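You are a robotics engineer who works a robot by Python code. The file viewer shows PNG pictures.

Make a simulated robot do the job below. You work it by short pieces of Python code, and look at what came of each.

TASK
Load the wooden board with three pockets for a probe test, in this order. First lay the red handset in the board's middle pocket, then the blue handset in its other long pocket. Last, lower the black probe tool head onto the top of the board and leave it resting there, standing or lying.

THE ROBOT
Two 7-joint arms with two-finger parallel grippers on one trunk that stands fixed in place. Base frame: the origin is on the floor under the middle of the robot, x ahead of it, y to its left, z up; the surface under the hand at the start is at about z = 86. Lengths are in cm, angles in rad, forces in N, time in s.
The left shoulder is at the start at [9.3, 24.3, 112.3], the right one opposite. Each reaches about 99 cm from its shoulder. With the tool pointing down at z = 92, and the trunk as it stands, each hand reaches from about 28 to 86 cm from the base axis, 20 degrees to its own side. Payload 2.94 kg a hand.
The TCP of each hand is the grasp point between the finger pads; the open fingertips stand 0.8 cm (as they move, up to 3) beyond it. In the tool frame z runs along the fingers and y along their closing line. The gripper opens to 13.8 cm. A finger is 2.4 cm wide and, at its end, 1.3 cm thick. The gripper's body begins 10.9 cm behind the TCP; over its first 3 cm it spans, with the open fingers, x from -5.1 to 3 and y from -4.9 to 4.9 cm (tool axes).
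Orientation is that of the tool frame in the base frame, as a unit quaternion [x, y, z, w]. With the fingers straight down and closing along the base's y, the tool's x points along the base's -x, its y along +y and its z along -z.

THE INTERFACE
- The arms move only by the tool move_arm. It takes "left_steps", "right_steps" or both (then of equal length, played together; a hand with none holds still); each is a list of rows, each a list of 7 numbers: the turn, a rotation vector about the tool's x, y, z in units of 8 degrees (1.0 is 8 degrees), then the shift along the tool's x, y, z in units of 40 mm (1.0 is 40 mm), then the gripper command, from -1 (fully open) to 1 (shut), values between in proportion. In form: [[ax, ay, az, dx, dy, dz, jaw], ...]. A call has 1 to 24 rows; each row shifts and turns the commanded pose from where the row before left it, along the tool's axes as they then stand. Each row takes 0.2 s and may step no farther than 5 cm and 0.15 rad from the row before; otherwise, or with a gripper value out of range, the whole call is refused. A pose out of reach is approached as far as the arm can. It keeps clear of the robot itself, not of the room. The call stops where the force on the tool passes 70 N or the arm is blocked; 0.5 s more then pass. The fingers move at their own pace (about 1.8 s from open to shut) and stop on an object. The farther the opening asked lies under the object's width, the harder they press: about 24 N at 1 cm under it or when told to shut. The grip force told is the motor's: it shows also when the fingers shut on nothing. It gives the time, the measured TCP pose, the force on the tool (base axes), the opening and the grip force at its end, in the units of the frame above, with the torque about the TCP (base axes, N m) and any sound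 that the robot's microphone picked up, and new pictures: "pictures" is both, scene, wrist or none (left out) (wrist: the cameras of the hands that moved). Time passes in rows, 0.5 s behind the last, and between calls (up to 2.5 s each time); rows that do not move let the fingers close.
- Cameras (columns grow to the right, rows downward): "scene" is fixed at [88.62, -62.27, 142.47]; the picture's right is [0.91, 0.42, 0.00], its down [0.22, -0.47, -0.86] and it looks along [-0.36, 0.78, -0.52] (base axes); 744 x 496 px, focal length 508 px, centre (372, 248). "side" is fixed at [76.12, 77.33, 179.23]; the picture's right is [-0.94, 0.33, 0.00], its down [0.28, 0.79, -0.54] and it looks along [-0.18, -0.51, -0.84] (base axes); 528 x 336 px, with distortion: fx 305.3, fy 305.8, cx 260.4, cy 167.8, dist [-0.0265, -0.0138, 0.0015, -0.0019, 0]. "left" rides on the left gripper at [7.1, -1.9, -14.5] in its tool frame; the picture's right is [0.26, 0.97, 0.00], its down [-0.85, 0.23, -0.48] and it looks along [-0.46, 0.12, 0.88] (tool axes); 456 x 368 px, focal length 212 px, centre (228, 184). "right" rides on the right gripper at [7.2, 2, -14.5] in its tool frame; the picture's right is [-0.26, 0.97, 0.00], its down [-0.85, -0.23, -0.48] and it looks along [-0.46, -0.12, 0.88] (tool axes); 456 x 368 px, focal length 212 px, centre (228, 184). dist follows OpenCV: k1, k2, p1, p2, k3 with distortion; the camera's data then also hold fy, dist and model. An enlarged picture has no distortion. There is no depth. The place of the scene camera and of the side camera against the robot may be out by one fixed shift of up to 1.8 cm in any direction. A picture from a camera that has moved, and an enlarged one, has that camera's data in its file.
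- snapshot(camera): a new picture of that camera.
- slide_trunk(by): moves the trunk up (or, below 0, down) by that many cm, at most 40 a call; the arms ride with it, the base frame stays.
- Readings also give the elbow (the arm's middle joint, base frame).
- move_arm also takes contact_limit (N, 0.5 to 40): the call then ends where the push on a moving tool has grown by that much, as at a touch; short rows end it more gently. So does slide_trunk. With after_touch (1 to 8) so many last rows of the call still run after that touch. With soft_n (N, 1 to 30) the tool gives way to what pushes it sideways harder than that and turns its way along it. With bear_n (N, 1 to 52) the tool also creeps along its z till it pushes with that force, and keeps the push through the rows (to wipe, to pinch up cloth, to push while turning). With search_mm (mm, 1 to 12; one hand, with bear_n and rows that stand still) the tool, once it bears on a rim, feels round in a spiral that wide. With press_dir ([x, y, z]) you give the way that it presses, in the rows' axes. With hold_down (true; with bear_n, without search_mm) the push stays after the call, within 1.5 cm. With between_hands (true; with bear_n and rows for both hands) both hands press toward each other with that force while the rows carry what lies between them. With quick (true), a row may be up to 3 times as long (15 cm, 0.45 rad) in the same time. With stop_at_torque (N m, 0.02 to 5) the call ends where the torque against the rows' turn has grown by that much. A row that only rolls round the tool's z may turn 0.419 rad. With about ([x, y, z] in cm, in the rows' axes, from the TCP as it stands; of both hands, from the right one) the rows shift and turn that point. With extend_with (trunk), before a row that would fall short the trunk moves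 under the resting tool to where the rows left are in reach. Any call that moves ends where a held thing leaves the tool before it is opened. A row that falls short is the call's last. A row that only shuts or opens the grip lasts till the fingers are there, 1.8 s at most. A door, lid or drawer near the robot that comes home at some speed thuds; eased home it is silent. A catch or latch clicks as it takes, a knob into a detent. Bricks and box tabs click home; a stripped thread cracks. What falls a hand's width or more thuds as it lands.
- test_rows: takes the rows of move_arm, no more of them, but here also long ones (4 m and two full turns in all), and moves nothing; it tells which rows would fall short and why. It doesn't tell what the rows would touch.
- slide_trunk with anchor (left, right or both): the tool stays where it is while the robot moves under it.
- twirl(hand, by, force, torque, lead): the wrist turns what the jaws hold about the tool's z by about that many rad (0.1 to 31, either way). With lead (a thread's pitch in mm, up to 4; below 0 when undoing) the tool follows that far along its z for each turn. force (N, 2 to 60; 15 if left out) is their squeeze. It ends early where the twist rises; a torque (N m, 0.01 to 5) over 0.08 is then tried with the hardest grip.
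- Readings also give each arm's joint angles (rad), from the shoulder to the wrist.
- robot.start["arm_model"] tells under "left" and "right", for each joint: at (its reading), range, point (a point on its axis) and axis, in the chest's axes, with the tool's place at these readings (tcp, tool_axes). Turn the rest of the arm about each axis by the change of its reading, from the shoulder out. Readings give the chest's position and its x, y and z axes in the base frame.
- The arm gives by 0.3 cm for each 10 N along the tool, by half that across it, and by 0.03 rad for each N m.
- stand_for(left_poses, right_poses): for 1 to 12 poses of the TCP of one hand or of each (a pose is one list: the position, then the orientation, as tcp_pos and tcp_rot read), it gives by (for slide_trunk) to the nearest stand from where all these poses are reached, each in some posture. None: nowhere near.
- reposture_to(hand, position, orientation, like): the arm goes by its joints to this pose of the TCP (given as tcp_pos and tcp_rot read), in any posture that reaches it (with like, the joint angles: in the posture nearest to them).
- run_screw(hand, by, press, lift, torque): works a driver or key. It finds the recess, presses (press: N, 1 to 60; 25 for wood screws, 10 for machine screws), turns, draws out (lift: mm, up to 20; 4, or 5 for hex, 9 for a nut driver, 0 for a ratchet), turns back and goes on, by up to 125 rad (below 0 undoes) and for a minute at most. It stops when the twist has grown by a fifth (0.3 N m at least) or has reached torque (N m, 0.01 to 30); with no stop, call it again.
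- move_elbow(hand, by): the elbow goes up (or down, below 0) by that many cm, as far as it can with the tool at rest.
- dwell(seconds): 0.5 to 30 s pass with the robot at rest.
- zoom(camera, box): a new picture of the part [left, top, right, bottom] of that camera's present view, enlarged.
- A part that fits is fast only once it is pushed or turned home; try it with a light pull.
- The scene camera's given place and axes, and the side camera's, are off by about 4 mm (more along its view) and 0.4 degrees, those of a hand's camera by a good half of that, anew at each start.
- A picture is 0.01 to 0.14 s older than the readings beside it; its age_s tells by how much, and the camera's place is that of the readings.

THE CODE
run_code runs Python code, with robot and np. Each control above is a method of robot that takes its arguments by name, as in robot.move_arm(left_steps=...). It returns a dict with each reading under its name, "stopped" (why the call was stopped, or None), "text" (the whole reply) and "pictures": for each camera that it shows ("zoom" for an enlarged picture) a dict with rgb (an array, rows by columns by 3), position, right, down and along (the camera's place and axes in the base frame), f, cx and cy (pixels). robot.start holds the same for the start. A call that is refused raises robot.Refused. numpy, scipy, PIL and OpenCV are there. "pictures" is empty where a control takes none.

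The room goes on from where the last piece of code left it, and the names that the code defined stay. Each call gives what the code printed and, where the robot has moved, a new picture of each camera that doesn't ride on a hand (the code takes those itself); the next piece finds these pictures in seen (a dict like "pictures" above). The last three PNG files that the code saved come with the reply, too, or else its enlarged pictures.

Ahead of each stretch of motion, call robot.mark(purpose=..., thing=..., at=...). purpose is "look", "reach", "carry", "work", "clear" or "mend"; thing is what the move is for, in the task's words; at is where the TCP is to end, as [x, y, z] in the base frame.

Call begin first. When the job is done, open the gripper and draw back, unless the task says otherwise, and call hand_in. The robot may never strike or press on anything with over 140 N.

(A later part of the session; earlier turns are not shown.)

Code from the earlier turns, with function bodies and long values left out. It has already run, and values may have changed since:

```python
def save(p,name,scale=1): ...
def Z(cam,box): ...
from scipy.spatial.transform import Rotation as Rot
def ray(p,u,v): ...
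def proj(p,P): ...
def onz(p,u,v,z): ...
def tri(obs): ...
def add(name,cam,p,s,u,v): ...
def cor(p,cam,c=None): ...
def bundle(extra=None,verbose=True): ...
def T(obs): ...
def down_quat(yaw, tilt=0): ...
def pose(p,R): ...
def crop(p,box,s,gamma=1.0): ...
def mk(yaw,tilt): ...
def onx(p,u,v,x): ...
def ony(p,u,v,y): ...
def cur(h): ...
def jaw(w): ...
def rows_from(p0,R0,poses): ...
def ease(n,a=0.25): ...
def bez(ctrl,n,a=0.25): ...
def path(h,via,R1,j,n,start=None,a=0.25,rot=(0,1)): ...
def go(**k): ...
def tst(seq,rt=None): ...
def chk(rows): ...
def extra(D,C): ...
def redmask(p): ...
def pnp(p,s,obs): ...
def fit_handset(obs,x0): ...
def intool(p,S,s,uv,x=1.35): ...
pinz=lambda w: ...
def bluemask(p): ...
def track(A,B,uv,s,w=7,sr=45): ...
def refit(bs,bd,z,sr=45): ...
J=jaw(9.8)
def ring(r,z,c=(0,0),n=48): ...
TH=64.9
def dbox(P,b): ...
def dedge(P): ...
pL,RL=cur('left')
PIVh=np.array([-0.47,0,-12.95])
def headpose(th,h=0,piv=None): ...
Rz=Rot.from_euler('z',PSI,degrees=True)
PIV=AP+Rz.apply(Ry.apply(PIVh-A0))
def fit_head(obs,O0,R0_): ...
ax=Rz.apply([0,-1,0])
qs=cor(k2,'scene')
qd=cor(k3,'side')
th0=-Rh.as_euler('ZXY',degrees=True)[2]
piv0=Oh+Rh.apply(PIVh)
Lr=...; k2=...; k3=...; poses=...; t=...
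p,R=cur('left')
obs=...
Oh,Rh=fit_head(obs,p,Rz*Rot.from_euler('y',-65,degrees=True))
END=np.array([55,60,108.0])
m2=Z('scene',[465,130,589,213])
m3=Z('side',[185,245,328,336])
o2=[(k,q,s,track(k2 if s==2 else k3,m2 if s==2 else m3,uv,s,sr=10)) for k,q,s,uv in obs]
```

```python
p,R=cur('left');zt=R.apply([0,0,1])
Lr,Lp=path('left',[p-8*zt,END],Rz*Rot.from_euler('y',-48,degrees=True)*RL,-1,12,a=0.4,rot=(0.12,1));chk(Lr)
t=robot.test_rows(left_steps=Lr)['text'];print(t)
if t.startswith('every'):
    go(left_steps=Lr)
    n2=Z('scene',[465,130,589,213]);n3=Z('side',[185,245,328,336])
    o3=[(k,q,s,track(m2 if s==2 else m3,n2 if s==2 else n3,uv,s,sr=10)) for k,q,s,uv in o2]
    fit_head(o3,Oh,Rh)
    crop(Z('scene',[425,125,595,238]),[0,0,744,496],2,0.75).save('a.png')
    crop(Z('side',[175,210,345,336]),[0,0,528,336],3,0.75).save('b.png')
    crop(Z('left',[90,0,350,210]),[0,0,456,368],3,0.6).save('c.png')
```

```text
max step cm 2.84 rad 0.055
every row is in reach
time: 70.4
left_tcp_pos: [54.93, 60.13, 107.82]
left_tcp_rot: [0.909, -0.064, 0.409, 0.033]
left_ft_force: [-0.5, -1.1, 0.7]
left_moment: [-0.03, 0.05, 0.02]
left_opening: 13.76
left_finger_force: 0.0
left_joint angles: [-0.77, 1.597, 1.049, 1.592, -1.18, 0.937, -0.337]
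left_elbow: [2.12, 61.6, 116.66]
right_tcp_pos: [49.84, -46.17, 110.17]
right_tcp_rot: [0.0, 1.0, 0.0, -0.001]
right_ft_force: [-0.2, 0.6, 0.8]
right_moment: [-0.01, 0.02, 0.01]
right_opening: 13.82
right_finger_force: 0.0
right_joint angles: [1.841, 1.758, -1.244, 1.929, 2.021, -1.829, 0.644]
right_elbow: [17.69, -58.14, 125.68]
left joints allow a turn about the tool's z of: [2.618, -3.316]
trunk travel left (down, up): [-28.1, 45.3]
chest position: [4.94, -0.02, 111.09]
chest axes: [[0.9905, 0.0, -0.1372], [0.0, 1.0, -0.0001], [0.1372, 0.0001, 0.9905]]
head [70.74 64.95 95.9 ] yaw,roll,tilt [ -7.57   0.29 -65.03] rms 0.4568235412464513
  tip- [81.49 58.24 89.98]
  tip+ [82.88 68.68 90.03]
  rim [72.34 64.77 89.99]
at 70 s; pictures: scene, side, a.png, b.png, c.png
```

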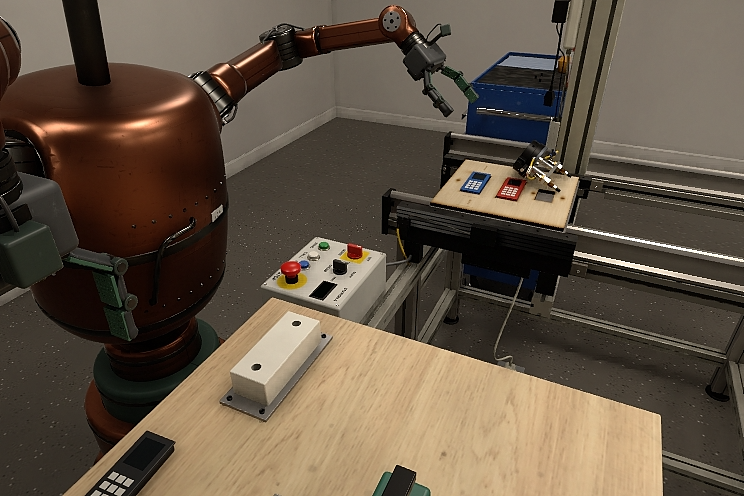

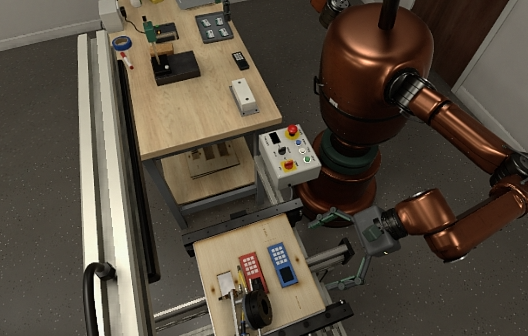

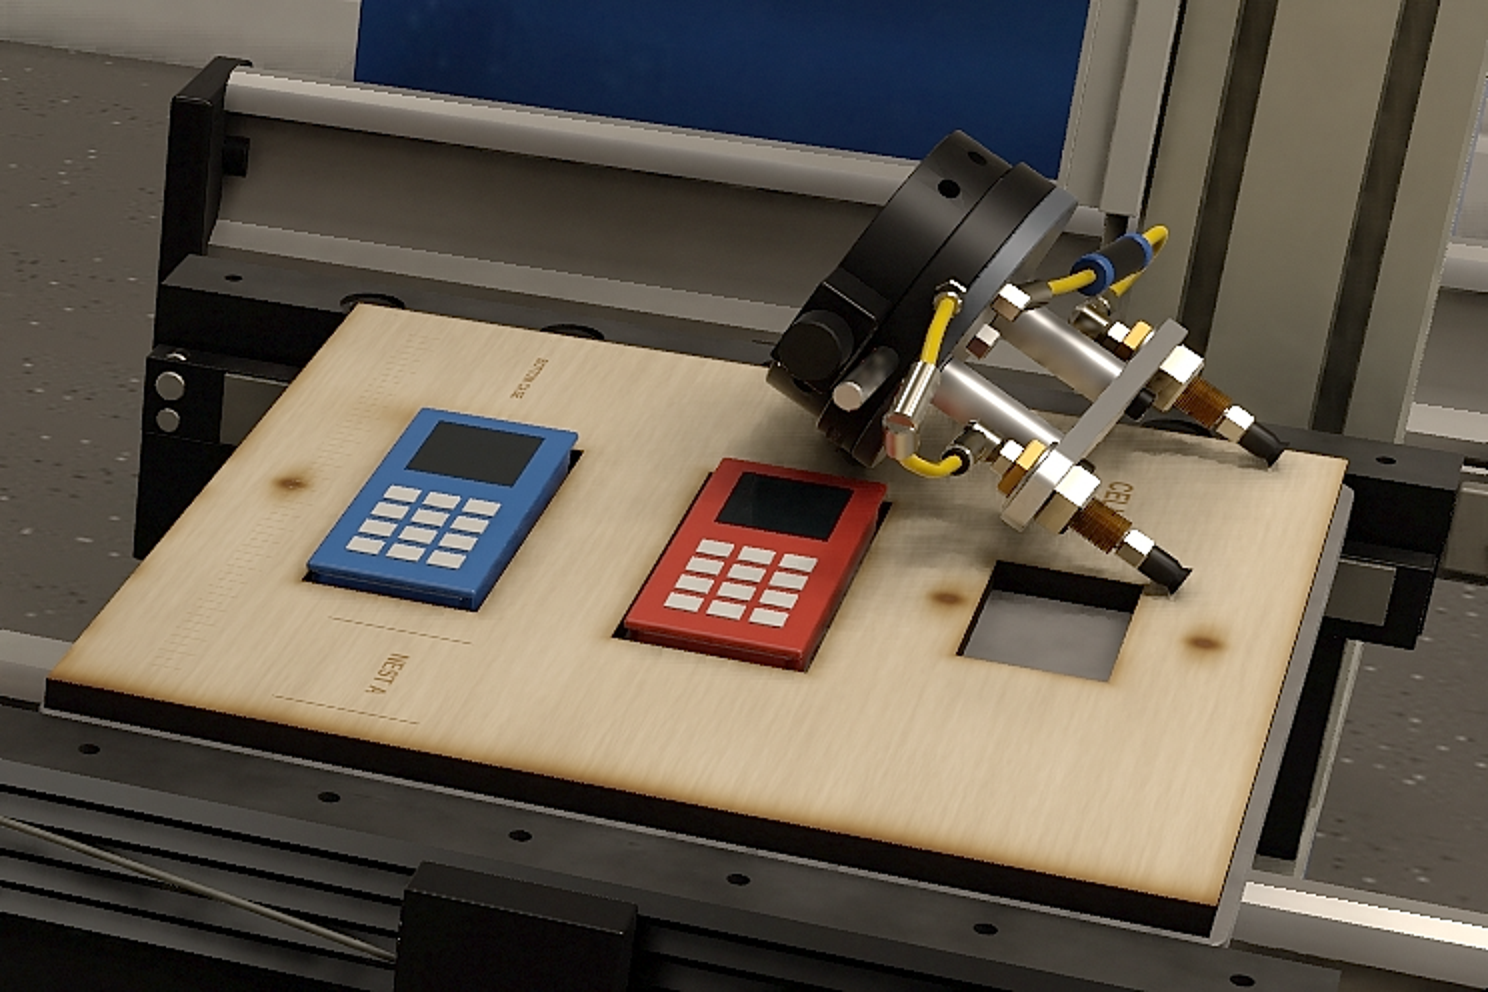

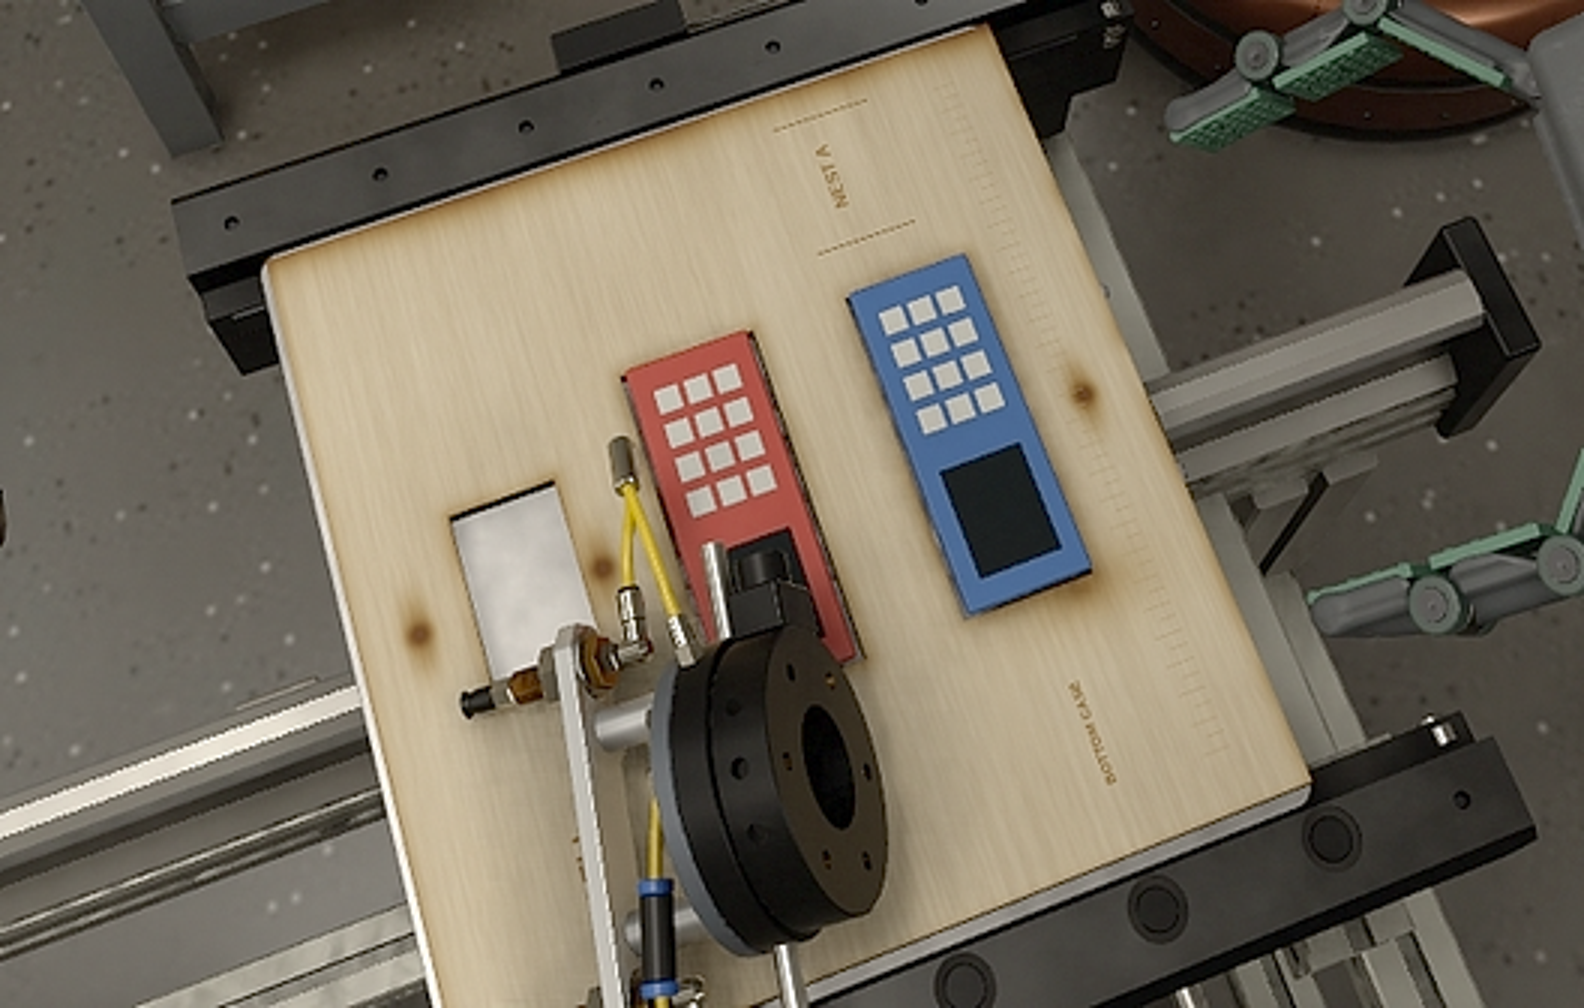

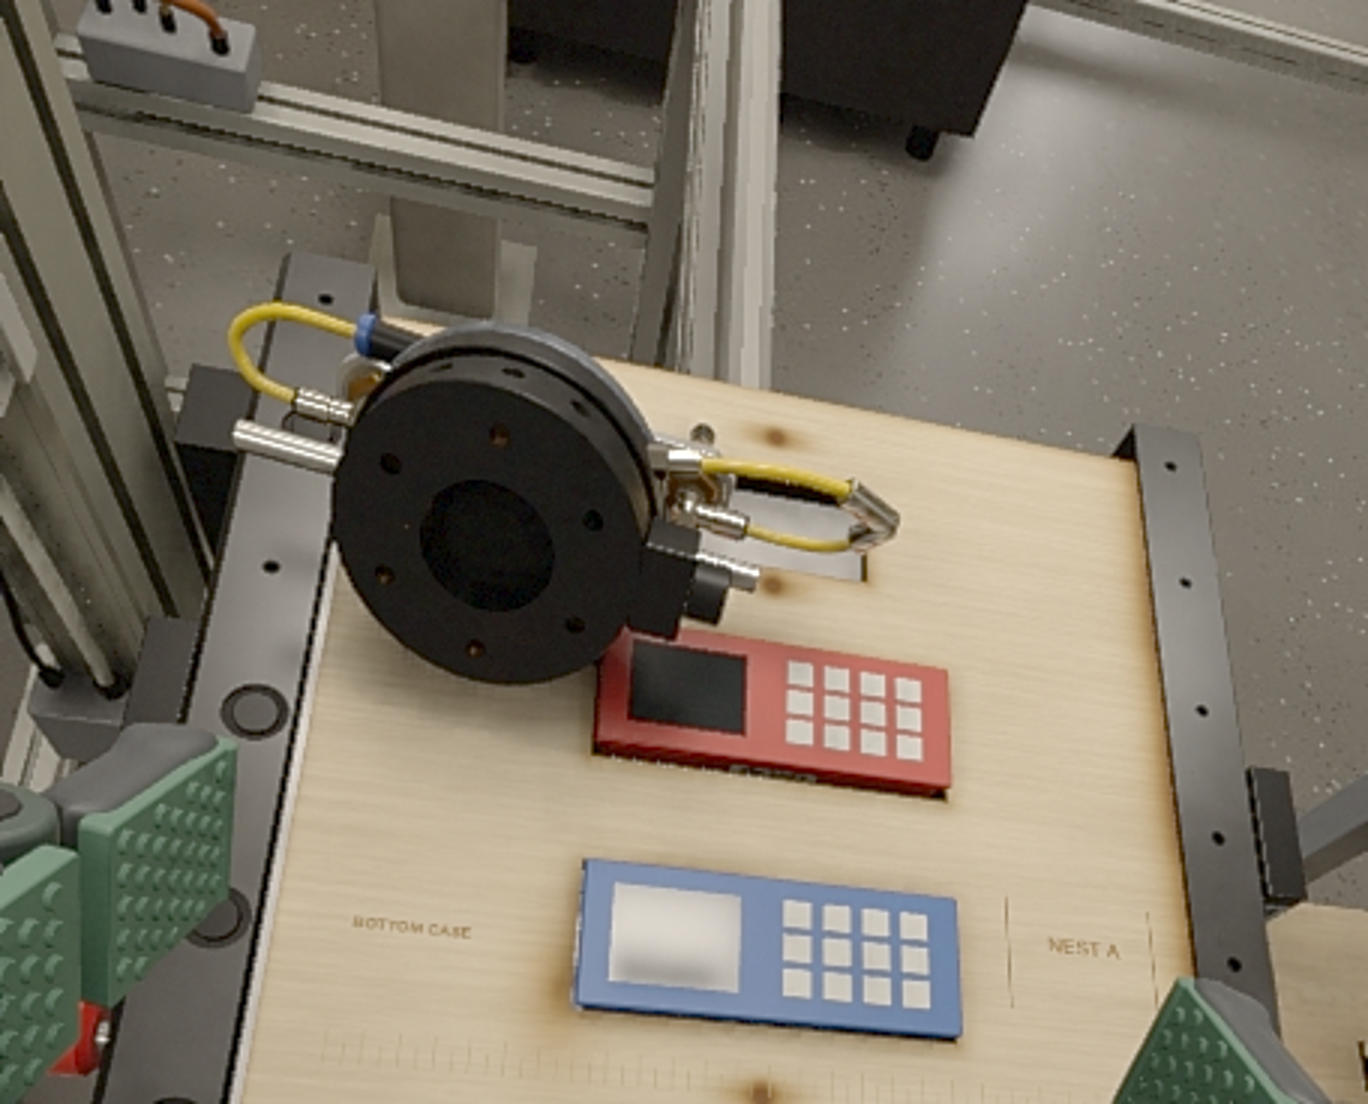

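Request:
hand_in()

```text
Handed in.
```

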